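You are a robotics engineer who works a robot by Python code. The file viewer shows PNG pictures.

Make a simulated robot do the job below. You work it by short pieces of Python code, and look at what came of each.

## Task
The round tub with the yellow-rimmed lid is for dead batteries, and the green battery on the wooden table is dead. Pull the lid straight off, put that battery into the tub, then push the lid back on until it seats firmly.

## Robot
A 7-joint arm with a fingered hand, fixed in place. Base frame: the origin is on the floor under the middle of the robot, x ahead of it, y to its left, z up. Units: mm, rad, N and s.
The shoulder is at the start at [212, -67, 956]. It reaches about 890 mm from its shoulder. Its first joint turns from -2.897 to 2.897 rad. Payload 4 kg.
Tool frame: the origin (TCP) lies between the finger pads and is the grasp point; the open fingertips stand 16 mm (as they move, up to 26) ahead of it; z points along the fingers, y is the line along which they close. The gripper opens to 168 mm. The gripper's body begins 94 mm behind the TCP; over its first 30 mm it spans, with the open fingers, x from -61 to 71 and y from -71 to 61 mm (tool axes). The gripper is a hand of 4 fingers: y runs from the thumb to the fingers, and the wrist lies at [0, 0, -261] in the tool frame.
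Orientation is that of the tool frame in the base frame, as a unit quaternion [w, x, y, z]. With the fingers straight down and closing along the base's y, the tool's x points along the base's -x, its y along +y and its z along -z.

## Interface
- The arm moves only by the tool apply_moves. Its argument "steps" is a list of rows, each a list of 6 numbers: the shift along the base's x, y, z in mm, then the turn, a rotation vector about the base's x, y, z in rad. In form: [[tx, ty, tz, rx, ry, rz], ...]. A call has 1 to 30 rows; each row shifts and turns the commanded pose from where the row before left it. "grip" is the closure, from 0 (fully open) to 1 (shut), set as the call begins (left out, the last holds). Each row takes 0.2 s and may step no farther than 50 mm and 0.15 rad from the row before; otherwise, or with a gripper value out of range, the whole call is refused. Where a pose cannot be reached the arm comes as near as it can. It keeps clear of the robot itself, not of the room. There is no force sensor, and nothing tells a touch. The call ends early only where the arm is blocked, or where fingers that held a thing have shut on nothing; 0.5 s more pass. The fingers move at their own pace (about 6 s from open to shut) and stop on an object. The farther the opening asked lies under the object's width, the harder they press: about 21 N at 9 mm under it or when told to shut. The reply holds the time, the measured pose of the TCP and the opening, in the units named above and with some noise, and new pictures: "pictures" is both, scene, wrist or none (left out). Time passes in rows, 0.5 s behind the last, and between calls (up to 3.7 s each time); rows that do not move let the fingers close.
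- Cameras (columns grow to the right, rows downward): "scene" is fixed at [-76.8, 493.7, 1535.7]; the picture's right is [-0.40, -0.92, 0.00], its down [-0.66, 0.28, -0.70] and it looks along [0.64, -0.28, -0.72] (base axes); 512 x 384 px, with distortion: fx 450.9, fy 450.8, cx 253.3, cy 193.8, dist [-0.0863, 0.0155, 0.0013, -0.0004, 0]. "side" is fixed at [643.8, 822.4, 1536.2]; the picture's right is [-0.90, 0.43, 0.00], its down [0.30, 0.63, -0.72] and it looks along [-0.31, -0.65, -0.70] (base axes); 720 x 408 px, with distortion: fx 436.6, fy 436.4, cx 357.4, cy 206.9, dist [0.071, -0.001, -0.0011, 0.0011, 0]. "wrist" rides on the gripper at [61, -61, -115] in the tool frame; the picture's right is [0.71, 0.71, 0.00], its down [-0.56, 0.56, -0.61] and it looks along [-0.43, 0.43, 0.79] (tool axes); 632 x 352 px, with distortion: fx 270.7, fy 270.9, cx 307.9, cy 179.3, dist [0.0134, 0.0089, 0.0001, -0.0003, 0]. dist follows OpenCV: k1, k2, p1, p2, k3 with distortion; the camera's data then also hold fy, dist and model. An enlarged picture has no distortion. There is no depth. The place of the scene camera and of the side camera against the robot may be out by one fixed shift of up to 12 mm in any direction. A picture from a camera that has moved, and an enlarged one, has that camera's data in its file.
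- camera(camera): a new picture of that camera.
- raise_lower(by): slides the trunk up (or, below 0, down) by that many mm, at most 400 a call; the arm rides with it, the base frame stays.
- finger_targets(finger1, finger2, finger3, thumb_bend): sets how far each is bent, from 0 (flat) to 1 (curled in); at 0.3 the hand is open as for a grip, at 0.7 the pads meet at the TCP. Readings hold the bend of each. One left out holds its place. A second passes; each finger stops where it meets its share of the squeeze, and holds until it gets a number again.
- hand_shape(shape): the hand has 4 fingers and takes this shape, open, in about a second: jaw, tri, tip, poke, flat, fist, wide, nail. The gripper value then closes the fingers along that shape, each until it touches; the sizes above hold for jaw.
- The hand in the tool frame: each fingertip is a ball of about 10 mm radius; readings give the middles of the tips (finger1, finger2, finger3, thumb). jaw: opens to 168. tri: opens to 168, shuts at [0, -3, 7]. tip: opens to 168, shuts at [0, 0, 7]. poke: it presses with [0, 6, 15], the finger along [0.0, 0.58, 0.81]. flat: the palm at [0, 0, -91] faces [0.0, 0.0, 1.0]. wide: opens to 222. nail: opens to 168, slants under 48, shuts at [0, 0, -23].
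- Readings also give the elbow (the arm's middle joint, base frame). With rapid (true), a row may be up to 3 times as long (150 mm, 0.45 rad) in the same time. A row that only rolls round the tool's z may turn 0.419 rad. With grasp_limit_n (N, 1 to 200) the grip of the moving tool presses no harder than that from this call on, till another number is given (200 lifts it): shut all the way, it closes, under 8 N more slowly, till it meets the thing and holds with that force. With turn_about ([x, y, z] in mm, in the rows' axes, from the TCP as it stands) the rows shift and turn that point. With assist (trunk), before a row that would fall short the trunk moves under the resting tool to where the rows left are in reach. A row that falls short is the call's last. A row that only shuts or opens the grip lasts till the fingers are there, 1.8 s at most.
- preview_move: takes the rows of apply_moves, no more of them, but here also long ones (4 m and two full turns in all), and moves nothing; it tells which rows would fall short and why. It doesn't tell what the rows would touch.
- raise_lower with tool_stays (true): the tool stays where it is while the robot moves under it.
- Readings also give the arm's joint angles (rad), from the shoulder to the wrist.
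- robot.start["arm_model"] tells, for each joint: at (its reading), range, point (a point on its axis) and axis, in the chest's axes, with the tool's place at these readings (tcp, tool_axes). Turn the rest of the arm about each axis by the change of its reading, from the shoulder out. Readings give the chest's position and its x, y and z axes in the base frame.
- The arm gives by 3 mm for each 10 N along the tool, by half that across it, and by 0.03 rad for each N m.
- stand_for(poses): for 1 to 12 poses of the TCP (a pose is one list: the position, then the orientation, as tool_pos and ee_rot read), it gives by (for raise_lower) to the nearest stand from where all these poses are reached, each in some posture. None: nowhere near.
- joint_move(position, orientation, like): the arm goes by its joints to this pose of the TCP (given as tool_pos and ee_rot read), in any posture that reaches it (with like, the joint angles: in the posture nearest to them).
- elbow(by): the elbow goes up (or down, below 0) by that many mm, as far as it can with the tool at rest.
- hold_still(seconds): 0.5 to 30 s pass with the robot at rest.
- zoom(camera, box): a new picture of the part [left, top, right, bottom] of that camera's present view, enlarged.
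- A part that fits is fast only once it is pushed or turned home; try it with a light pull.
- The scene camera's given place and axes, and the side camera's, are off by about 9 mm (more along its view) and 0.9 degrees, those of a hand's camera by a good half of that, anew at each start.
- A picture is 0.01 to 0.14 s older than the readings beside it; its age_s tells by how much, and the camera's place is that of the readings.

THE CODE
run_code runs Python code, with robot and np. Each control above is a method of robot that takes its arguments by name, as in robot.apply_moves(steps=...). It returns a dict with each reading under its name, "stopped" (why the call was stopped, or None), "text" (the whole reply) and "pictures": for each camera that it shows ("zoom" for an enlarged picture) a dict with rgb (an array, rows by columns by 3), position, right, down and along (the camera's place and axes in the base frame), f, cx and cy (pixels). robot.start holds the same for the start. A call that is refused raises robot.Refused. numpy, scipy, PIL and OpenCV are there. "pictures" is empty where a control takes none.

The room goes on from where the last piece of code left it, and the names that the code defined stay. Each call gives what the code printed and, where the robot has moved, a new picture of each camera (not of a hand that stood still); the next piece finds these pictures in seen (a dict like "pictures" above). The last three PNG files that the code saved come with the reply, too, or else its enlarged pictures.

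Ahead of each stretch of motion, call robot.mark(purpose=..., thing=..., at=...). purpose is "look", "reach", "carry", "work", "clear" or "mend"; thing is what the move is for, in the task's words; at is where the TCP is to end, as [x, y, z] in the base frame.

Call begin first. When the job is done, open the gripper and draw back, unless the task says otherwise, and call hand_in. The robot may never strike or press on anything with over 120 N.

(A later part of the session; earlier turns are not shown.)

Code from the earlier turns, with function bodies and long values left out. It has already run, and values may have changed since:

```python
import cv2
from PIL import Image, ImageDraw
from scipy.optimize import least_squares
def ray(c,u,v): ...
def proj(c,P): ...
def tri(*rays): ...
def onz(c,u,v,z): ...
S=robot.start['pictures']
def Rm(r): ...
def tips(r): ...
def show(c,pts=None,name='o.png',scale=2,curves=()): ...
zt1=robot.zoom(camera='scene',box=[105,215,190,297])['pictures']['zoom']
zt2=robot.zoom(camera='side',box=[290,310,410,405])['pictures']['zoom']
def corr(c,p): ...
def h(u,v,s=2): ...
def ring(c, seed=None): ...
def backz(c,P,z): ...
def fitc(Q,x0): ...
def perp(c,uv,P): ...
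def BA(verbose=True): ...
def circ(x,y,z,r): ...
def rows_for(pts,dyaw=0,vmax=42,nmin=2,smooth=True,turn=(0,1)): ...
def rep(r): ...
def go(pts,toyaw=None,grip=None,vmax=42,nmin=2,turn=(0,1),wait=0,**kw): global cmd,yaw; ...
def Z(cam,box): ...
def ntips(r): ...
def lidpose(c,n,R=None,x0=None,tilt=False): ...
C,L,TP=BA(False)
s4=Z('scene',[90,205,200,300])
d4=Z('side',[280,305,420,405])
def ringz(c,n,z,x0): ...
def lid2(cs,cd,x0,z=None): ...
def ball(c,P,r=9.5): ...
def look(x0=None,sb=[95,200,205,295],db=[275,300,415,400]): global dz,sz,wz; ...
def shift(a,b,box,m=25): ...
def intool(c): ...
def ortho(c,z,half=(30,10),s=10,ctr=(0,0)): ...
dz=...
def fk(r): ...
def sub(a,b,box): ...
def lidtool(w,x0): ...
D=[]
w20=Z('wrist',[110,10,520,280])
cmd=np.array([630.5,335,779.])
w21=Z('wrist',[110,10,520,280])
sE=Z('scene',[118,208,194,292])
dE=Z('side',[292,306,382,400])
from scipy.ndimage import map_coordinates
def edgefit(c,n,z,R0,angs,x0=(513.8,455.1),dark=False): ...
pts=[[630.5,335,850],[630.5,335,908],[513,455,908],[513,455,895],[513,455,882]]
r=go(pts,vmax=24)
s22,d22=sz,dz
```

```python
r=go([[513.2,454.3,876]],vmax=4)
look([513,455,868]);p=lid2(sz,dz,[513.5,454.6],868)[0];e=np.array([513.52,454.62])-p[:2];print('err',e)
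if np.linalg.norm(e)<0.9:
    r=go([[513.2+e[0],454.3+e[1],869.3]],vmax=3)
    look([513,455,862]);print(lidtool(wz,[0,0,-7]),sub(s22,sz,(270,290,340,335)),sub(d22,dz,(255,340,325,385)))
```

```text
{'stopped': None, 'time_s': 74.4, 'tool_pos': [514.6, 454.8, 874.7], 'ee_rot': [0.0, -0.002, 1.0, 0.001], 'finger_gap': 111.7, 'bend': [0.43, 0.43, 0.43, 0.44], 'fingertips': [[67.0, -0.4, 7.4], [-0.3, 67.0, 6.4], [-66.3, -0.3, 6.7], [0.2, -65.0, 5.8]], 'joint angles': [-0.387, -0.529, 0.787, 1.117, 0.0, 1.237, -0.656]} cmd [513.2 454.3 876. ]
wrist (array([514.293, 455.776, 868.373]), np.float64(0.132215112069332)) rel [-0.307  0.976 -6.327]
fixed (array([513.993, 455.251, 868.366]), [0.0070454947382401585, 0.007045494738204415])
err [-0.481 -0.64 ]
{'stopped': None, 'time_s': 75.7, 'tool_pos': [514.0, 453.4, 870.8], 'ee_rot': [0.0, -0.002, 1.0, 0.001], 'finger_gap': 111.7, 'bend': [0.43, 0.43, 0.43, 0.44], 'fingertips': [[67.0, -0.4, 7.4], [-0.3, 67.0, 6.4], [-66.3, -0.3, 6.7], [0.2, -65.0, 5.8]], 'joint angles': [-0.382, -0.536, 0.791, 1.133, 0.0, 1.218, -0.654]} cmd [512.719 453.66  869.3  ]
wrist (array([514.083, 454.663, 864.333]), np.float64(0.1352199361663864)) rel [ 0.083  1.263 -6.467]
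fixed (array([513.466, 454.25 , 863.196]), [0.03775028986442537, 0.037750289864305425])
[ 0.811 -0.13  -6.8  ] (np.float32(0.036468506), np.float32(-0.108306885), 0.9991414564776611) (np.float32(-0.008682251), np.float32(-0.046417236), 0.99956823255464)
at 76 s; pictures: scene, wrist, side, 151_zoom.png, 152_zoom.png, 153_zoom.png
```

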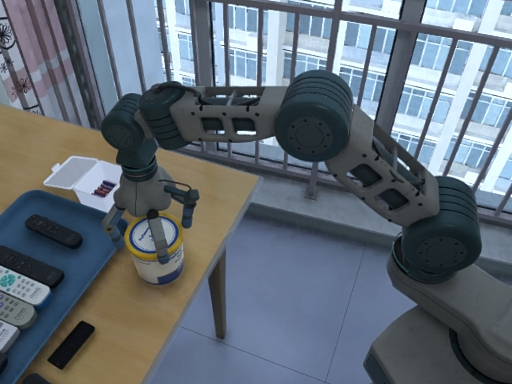

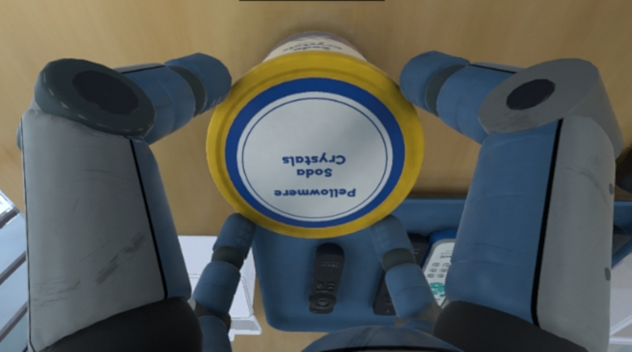

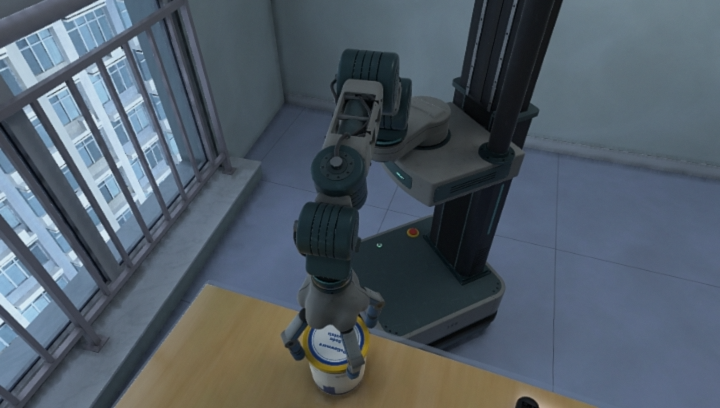

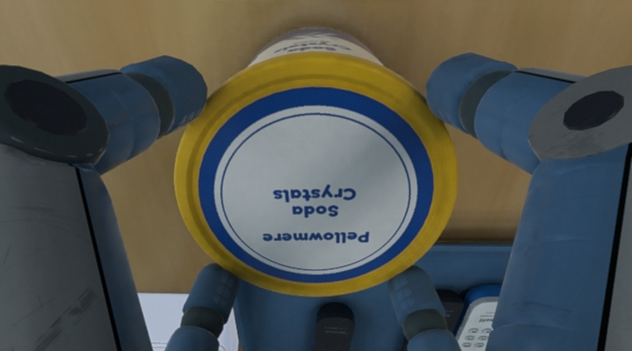

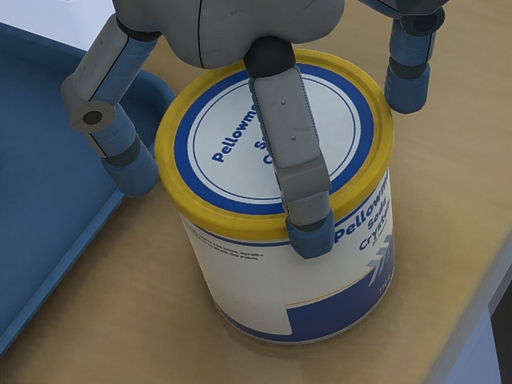

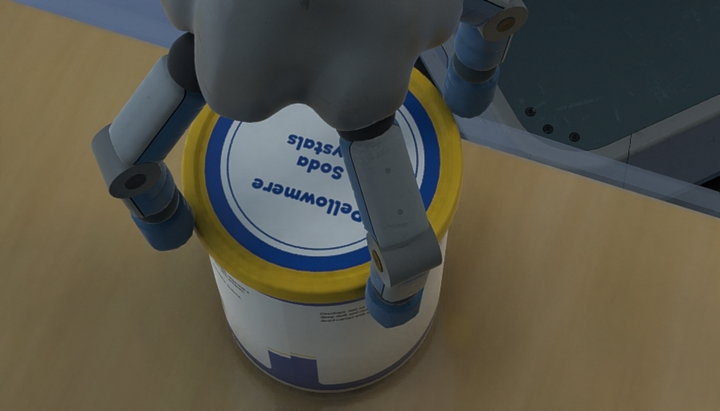

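```python
robot.mark(purpose='work',thing='the yellow-rimmed lid',at=[513,454,862])
rows=[[0]*6]*2+rows_for([[512.8,454.0,862]],vmax=2.5).tolist()+[[0]*6]
r=robot.apply_moves(steps=rows,grasp_limit_n=16);cmd=np.array([512.8,454.0,862]);rep(r)
look([513,455,862]);print(lidtool(wz,[0,0,-7]),sub(s22,sz,(270,290,340,335)),sub(d22,dz,(255,340,325,385)))
```

```text
{'stopped': None, 'time_s': 78.0, 'tool_pos': [513.8, 454.5, 867.6], 'ee_rot': [0.001, -0.001, 1.0, 0.002], 'finger_gap': 109.3, 'bend': [0.43, 0.43, 0.44, 0.45], 'fingertips': [[65.2, -0.6, 6.7], [0.3, 65.4, 7.5], [-65.1, -0.2, 7.5], [0.1, -64.0, 5.9]], 'joint angles': [-0.382, -0.538, 0.794, 1.136, 0.0, 1.21, -0.654]} cmd [512.8 454.  862. ]
wrist (array([513.694, 453.953, 862.486]), np.float64(0.14936471796870876)) rel [-0.106 -0.547 -5.114]
fixed (array([513.452, 454.545, 862.431]), [0.0021919217540351155, 0.0021919217539819597])
[ 1.144 -0.056 -6.001] (np.float32(0.042663574), np.float32(-0.090911865), 0.9991490034277475) (np.float32(-0.0041046143), np.float32(-0.033477783), 0.9995842810993909)
at 78 s; pictures: scene, wrist, side, 156_zoom.png, 157_zoom.png, 158_zoom.png
```

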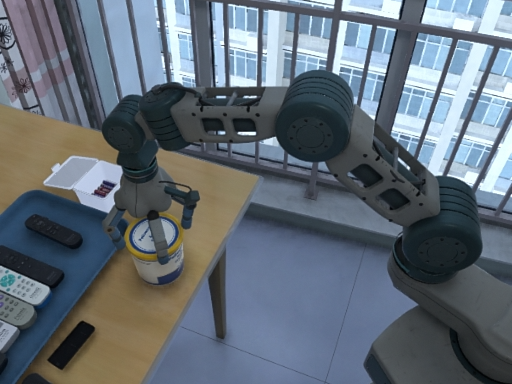

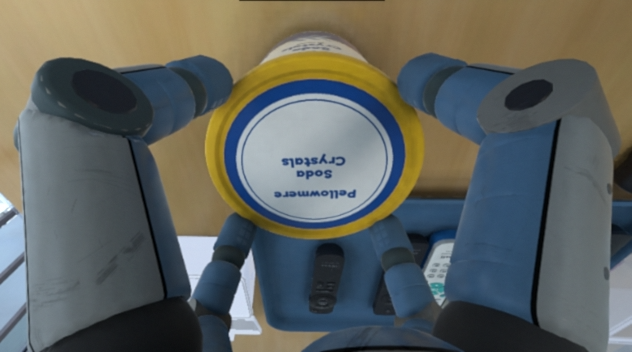

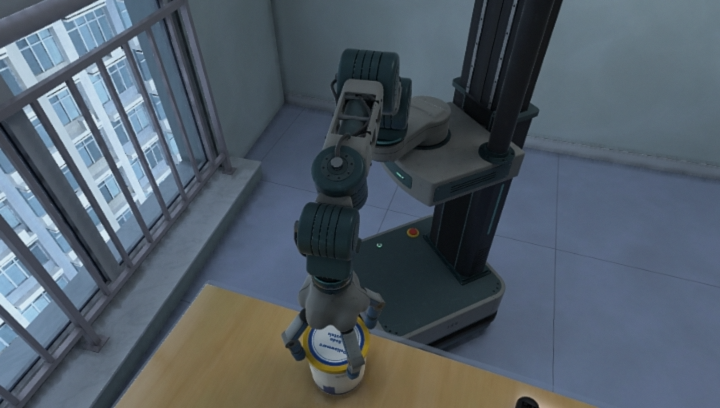

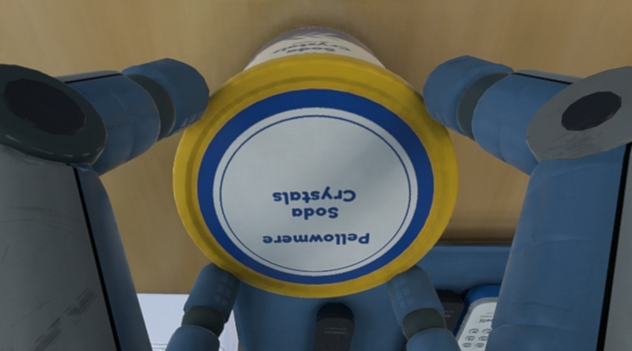

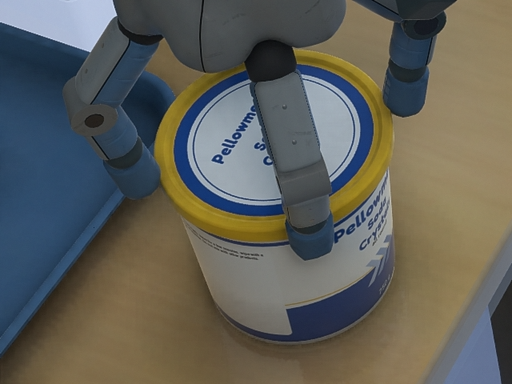

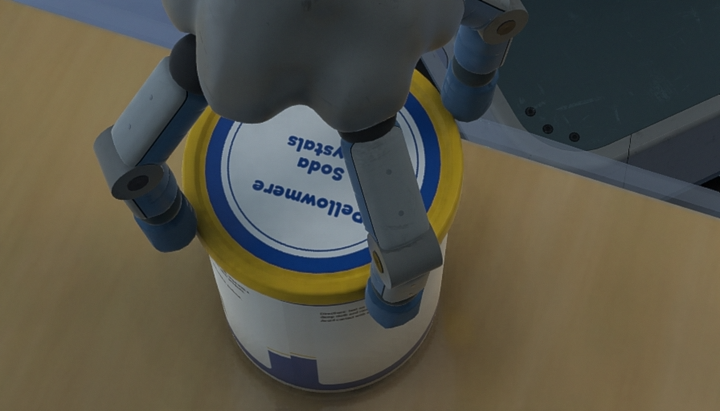

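```python
def lid5(views,x0):
    V=[]
    for c,n in views:
        cc=corr(c,C[n]);P=ring(c);Q=backz(cc,P,x0[2]);ok=np.abs(np.linalg.norm(Q[:,:2]-x0[:2],axis=1)-L[3])<1.5;V.append((cc['position'],Q[ok]-cc['position']))
    def f(x):
        nn=np.array([x[3],x[4],1.]);R=[]
        for o,d in V:
            Q=o+d*(((x[:3]-o)@nn)/(d@nn))[:,None];R.append(np.linalg.norm(Q-x[:3],axis=1)-L[3])
        return np.concatenate(R)
    x=least_squares(f,[*x0,0,0],loss='cauchy',f_scale=.2).x;return np.r_[x[:3],np.degrees(x[3:])]
print('start',lid5([(zt1,'scene'),(zt2,'side')],np.array([502,473.3,861.3])))
print('slip',lid5([(s4,'scene'),(d4,'side')],np.array([513,453.8,862.4])))
now=lambda:lid5([(sz,'scene'),(dz,'side')],np.array([513.5,454.6,862]))
print('now',now())
r=go([[512.8,454.0,856]],vmax=2.5,wait=1)
look([513,455,862]);print(lidtool(wz,[0,0,-7]),now())
```

```text
start [501.977 473.327 861.35   -0.264   0.089]
slip [513.19  453.795 862.488  -0.385  -0.078]
now [513.473 454.554 862.385  -0.359  -0.107]
{'stopped': None, 'time_s': 79.2, 'tool_pos': [513.3, 453.8, 866.3], 'ee_rot': [0.002, -0.001, 1.0, 0.003], 'finger_gap': 109.2, 'bend': [0.43, 0.43, 0.44, 0.45], 'fingertips': [[65.2, -0.6, 6.7], [0.3, 65.4, 7.5], [-65.1, -0.2, 7.5], [0.1, -64.0, 5.9]], 'joint angles': [-0.38, -0.539, 0.796, 1.14, 0.0, 1.201, -0.654]} cmd [512.8 454.  856. ]
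wrist (array([513.409, 454.761, 860.892]), np.float64(0.14145908452665523)) rel [ 0.109  0.961 -5.408]
fixed (array([513.428, 454.72 , 861.417]), [0.014167341203435695, 0.014167341203557551])
[ 1.04  -0.025 -5.451] [513.433 454.708 861.385  -0.33   -0.084]
at 79 s; pictures: scene, wrist, side, 161_zoom.png, 162_zoom.png, 163_zoom.png
```

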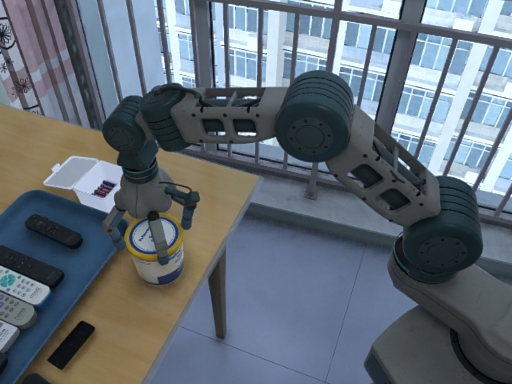

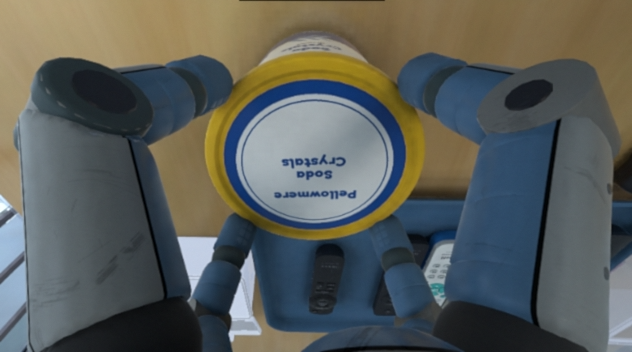

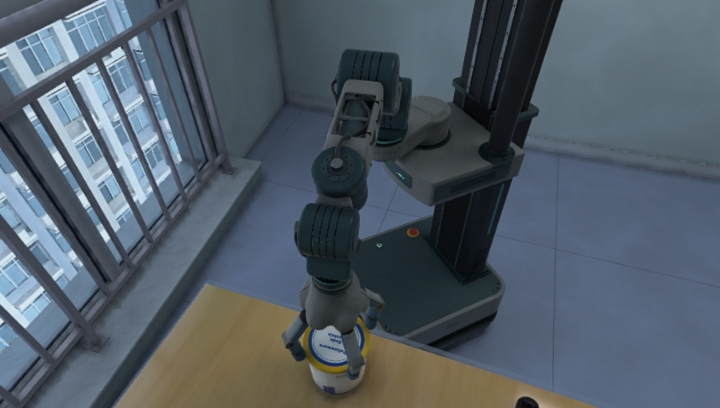

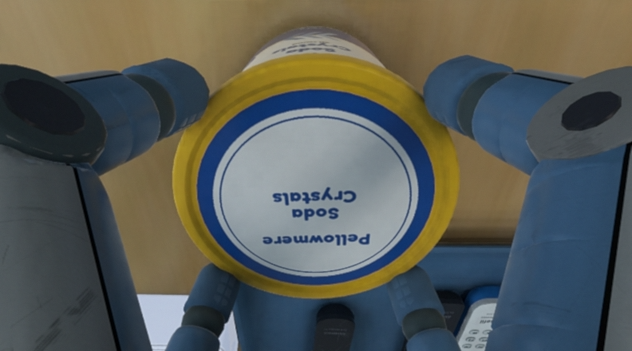

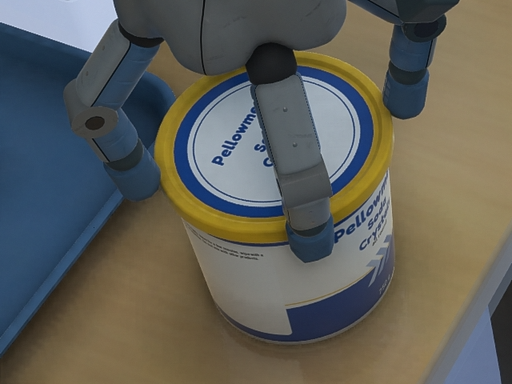

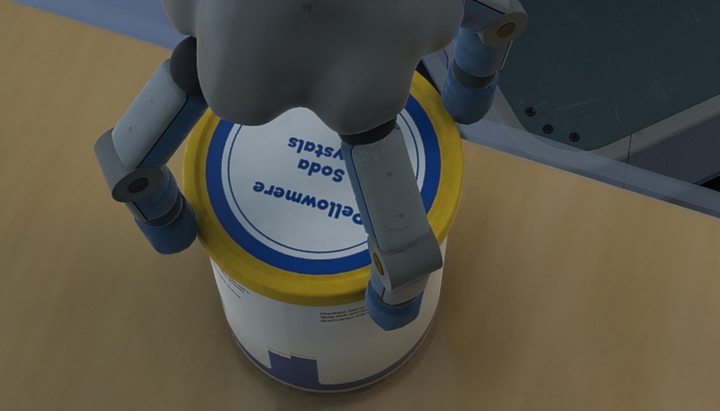

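```python
r=go([[512.8,454.0,867.5]],vmax=4)
look([513,455,862]);print(lidtool(wz,[0,0,-7]),now())
```

```text
{'stopped': None, 'time_s': 80.6, 'tool_pos': [512.2, 454.6, 867.4], 'ee_rot': [0.001, -0.001, 1.0, 0.001], 'finger_gap': 109.5, 'bend': [0.43, 0.43, 0.44, 0.45], 'fingertips': [[65.2, -0.6, 6.7], [0.3, 65.4, 7.5], [-65.1, -0.2, 7.5], [0.1, -64.0, 5.9]], 'joint angles': [-0.384, -0.534, 0.792, 1.134, 0.002, 1.213, -0.654]} cmd [512.8 454.  867.5]
wrist (array([513.969, 453.988, 861.518]), np.float64(0.14290392033845478)) rel [ 1.769 -0.612 -5.882]
fixed (array([513.423, 454.711, 861.443]), [0.009798239071719134, 0.009798239071711453])
[ 0.99  -0.057 -6.661] [513.441 454.719 861.417  -0.305  -0.052]
at 81 s; pictures: scene, wrist, side, 166_zoom.png, 167_zoom.png, 168_zoom.png
```

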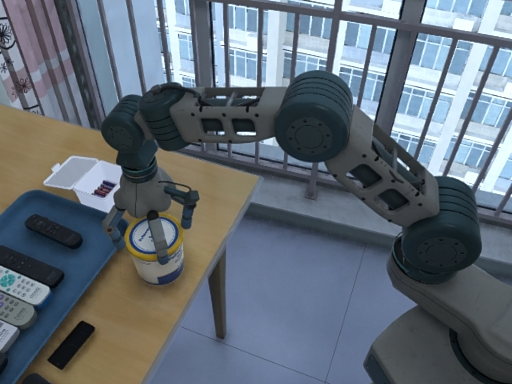

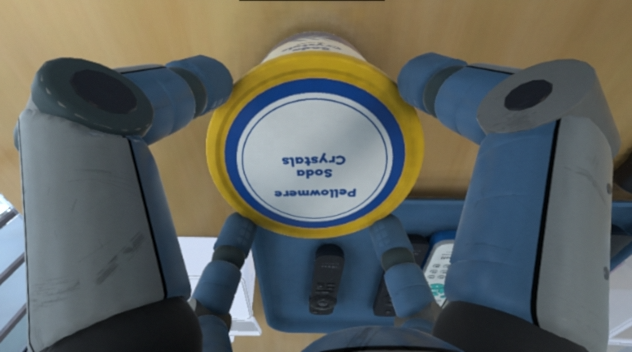

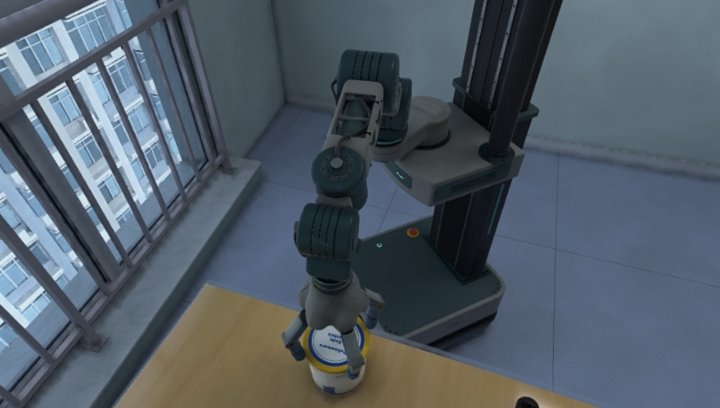

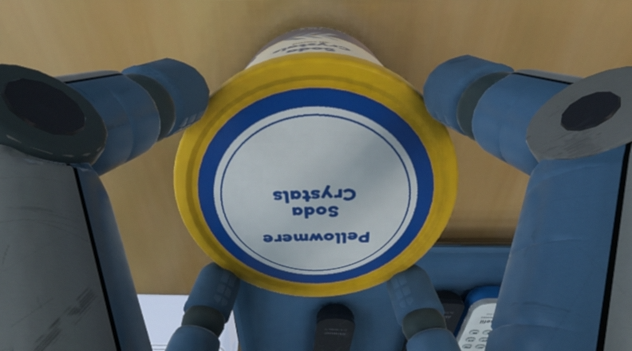

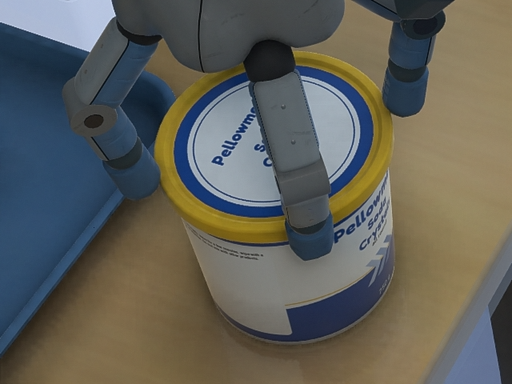

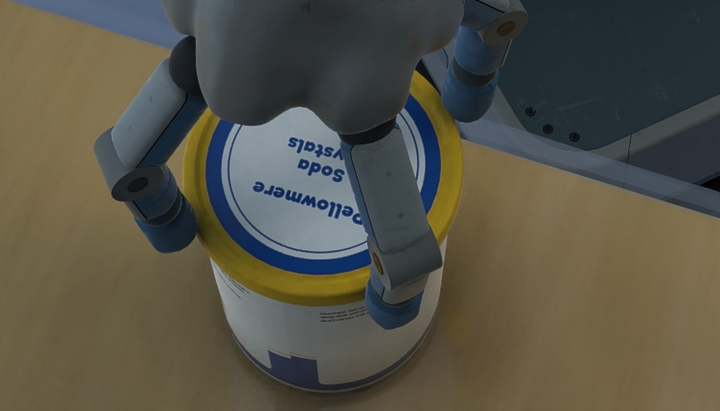

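```python
robot.mark(purpose='work',thing='the yellow-rimmed lid',at=[512.8,454,868.9])
r=robot.apply_moves(steps=[[0]*6,[0]*6,[0,0,.7,0,0,0],[0,0,.7,0,0,0]],grasp_limit_n=6);cmd=np.array([512.8,454,868.9]);rep(r)
look([513,455,862]);print(lidtool(wz,[0,0,-7]),now(),sub(s22,sz,(270,290,340,335)),sub(d22,dz,(255,340,325,385)))
```

```text
{'stopped': None, 'time_s': 81.8, 'tool_pos': [512.6, 454.9, 867.4], 'ee_rot': [0.001, -0.002, 1.0, 0.001], 'finger_gap': 111.8, 'bend': [0.43, 0.43, 0.43, 0.44], 'fingertips': [[65.6, 0.5, 6.4], [0.2, 66.7, 7.5], [-65.7, 0.1, 7.8], [-0.2, -64.8, 6.2]], 'joint angles': [-0.384, -0.538, 0.789, 1.14, 0.005, 1.211, -0.656]} cmd [512.8 454.  868.9]
wrist (array([512.736, 454.632, 859.588]), np.float64(0.13090806768749985)) rel [ 0.136 -0.268 -7.812]
fixed (array([513.076, 454.654, 861.339]), [0.03337404761806915, 0.033374047618218175])
[ 1.148 -0.087 -7.122] [513.065 454.632 861.427  -0.305  -0.073] (np.float32(0.37469482), np.float32(0.42669678), 0.9987356828174467) (np.float32(0.6356201), np.float32(-0.61502075), 0.9989614661492897)
at 82 s; pictures: scene, wrist, side, 171_zoom.png, 172_zoom.png, 173_zoom.png
```

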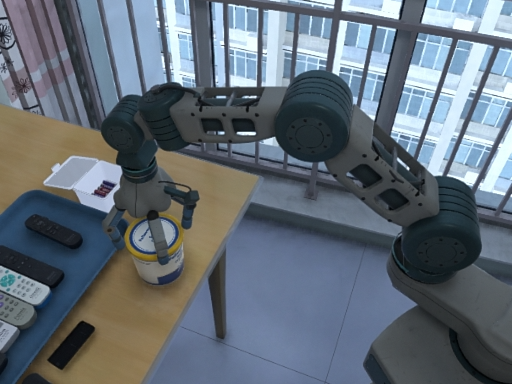

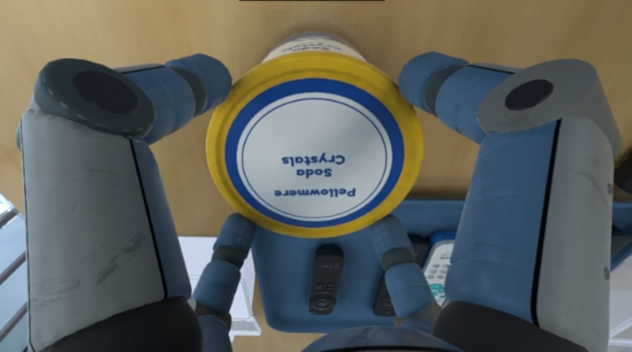

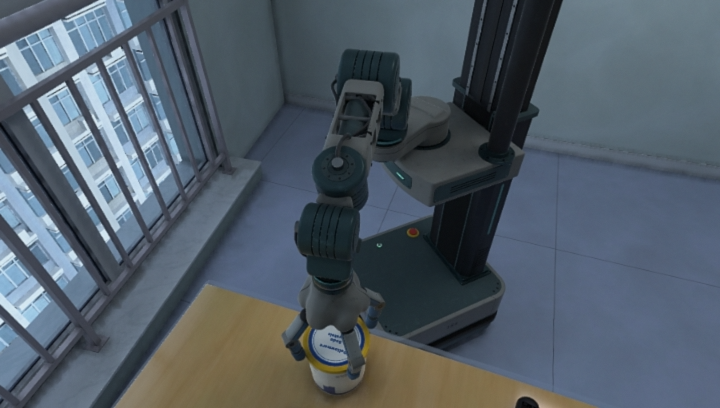

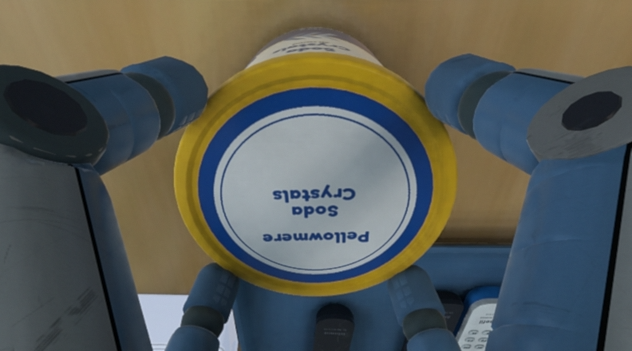

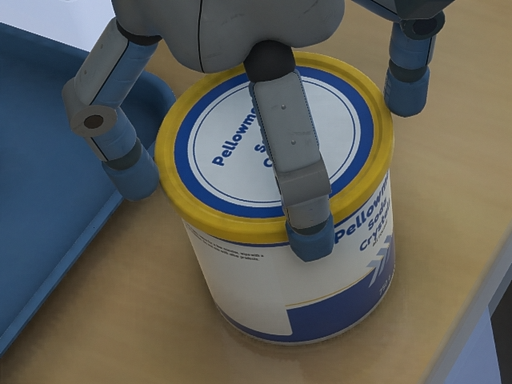

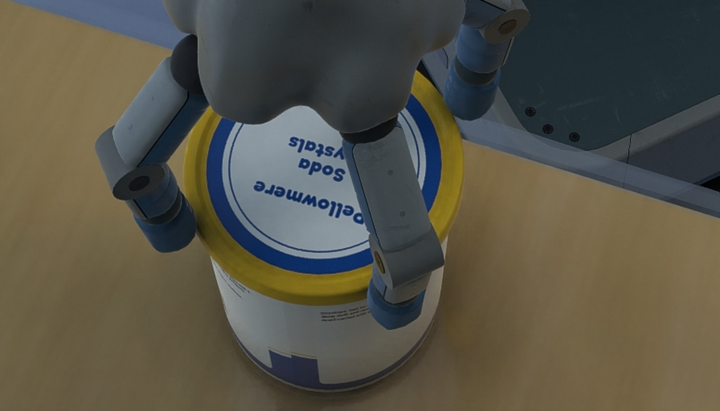

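```python
robot.mark(purpose='clear',thing='the yellow-rimmed lid',at=[490,380,1010])
rows=[[0,0,-.3,0,0,0],[0,0,-.3,0,0,0],[0,0,-.2,0,0,0]];cmd=cmd+[0,0,-.8]
r=robot.apply_moves(steps=rows,grip=0.2);rep(r)
if r['finger_gap']>119:
    r=go([[512.8,454,930],[490,380,1010]],grip=0.0,vmax=35,grasp_limit_n=200)
sz=Z('scene',[112,210,197,292]);dz=Z('side',[280,305,400,400]);print(now(),lid2(sz,dz,[513,454.6]))
zf=Z('scene',[0,130,270,384])
```

```text
{'stopped': None, 'time_s': 83.3, 'tool_pos': [512.4, 455.1, 867.3], 'ee_rot': [0.0, -0.002, 1.0, 0.001], 'finger_gap': 134.7, 'bend': [0.38, 0.38, 0.38, 0.38], 'fingertips': [[77.3, 0.2, 6.3], [0.2, 77.0, 6.7], [-76.1, -0.2, 7.3], [-0.2, -77.4, 6.2]], 'joint angles': [-0.384, -0.536, 0.791, 1.136, 0.0, 1.213, -0.654]} cmd [512.8 454.  868.1]
{'stopped': None, 'time_s': 85.3, 'tool_pos': [489.3, 379.6, 1008.4], 'ee_rot': [0.001, -0.002, 1.0, 0.002], 'finger_gap': 167.6, 'bend': [0.3, 0.3, 0.3, 0.3], 'fingertips': [[92.9, -0.2, 6.4], [0.1, 94.3, 7.0], [-92.7, -0.6, 6.4], [0.8, -92.8, 6.3]], 'joint angles': [-0.3, -0.583, 0.41, 1.258, 0.0, 1.471, -0.691]} cmd [ 490.  380. 1010.]
[513.032 454.599 861.373  -0.266   0.099] (array([513.046, 454.578, 861.348]), [0.0204769314203404, 0.02047693142029211])
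at 85 s; pictures: scene, wrist, side, 177_zoom.png, 178_zoom.png, 179_zoom.png
```

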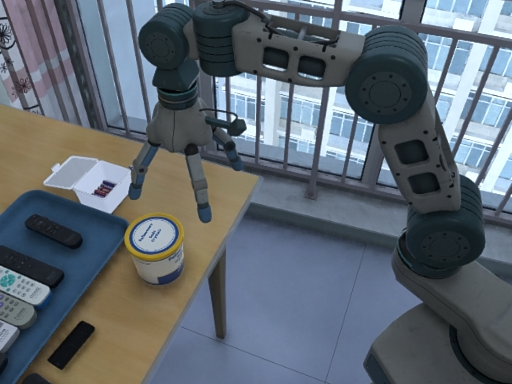

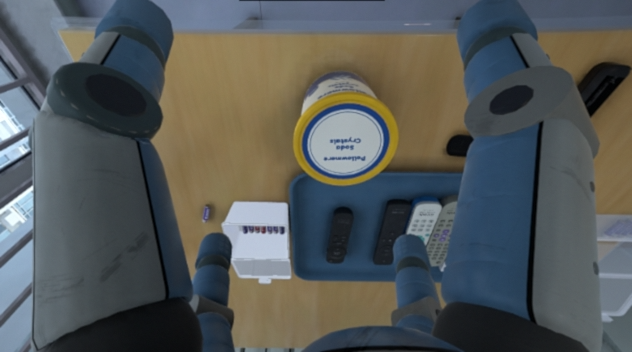

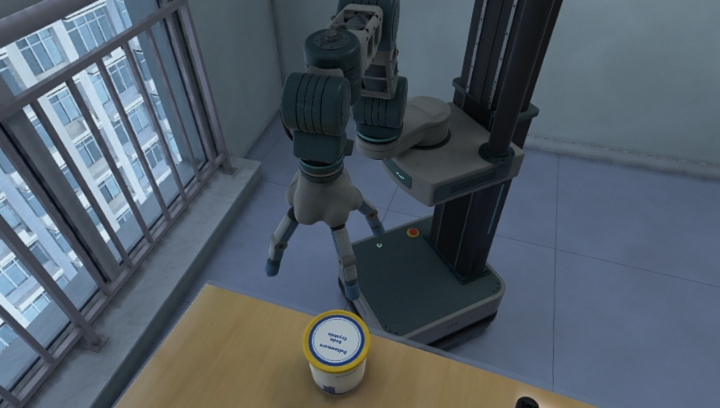

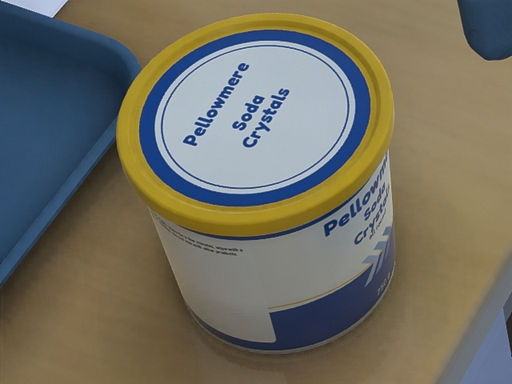

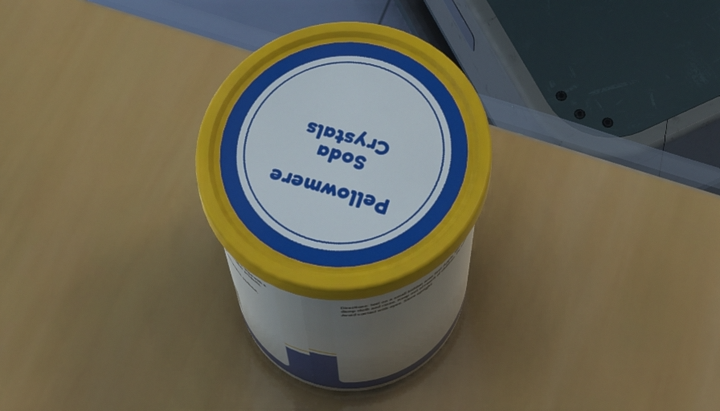

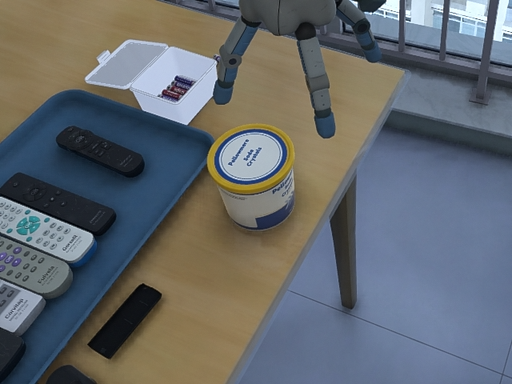

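Request:
hand_in()

```text
Handed in.
```

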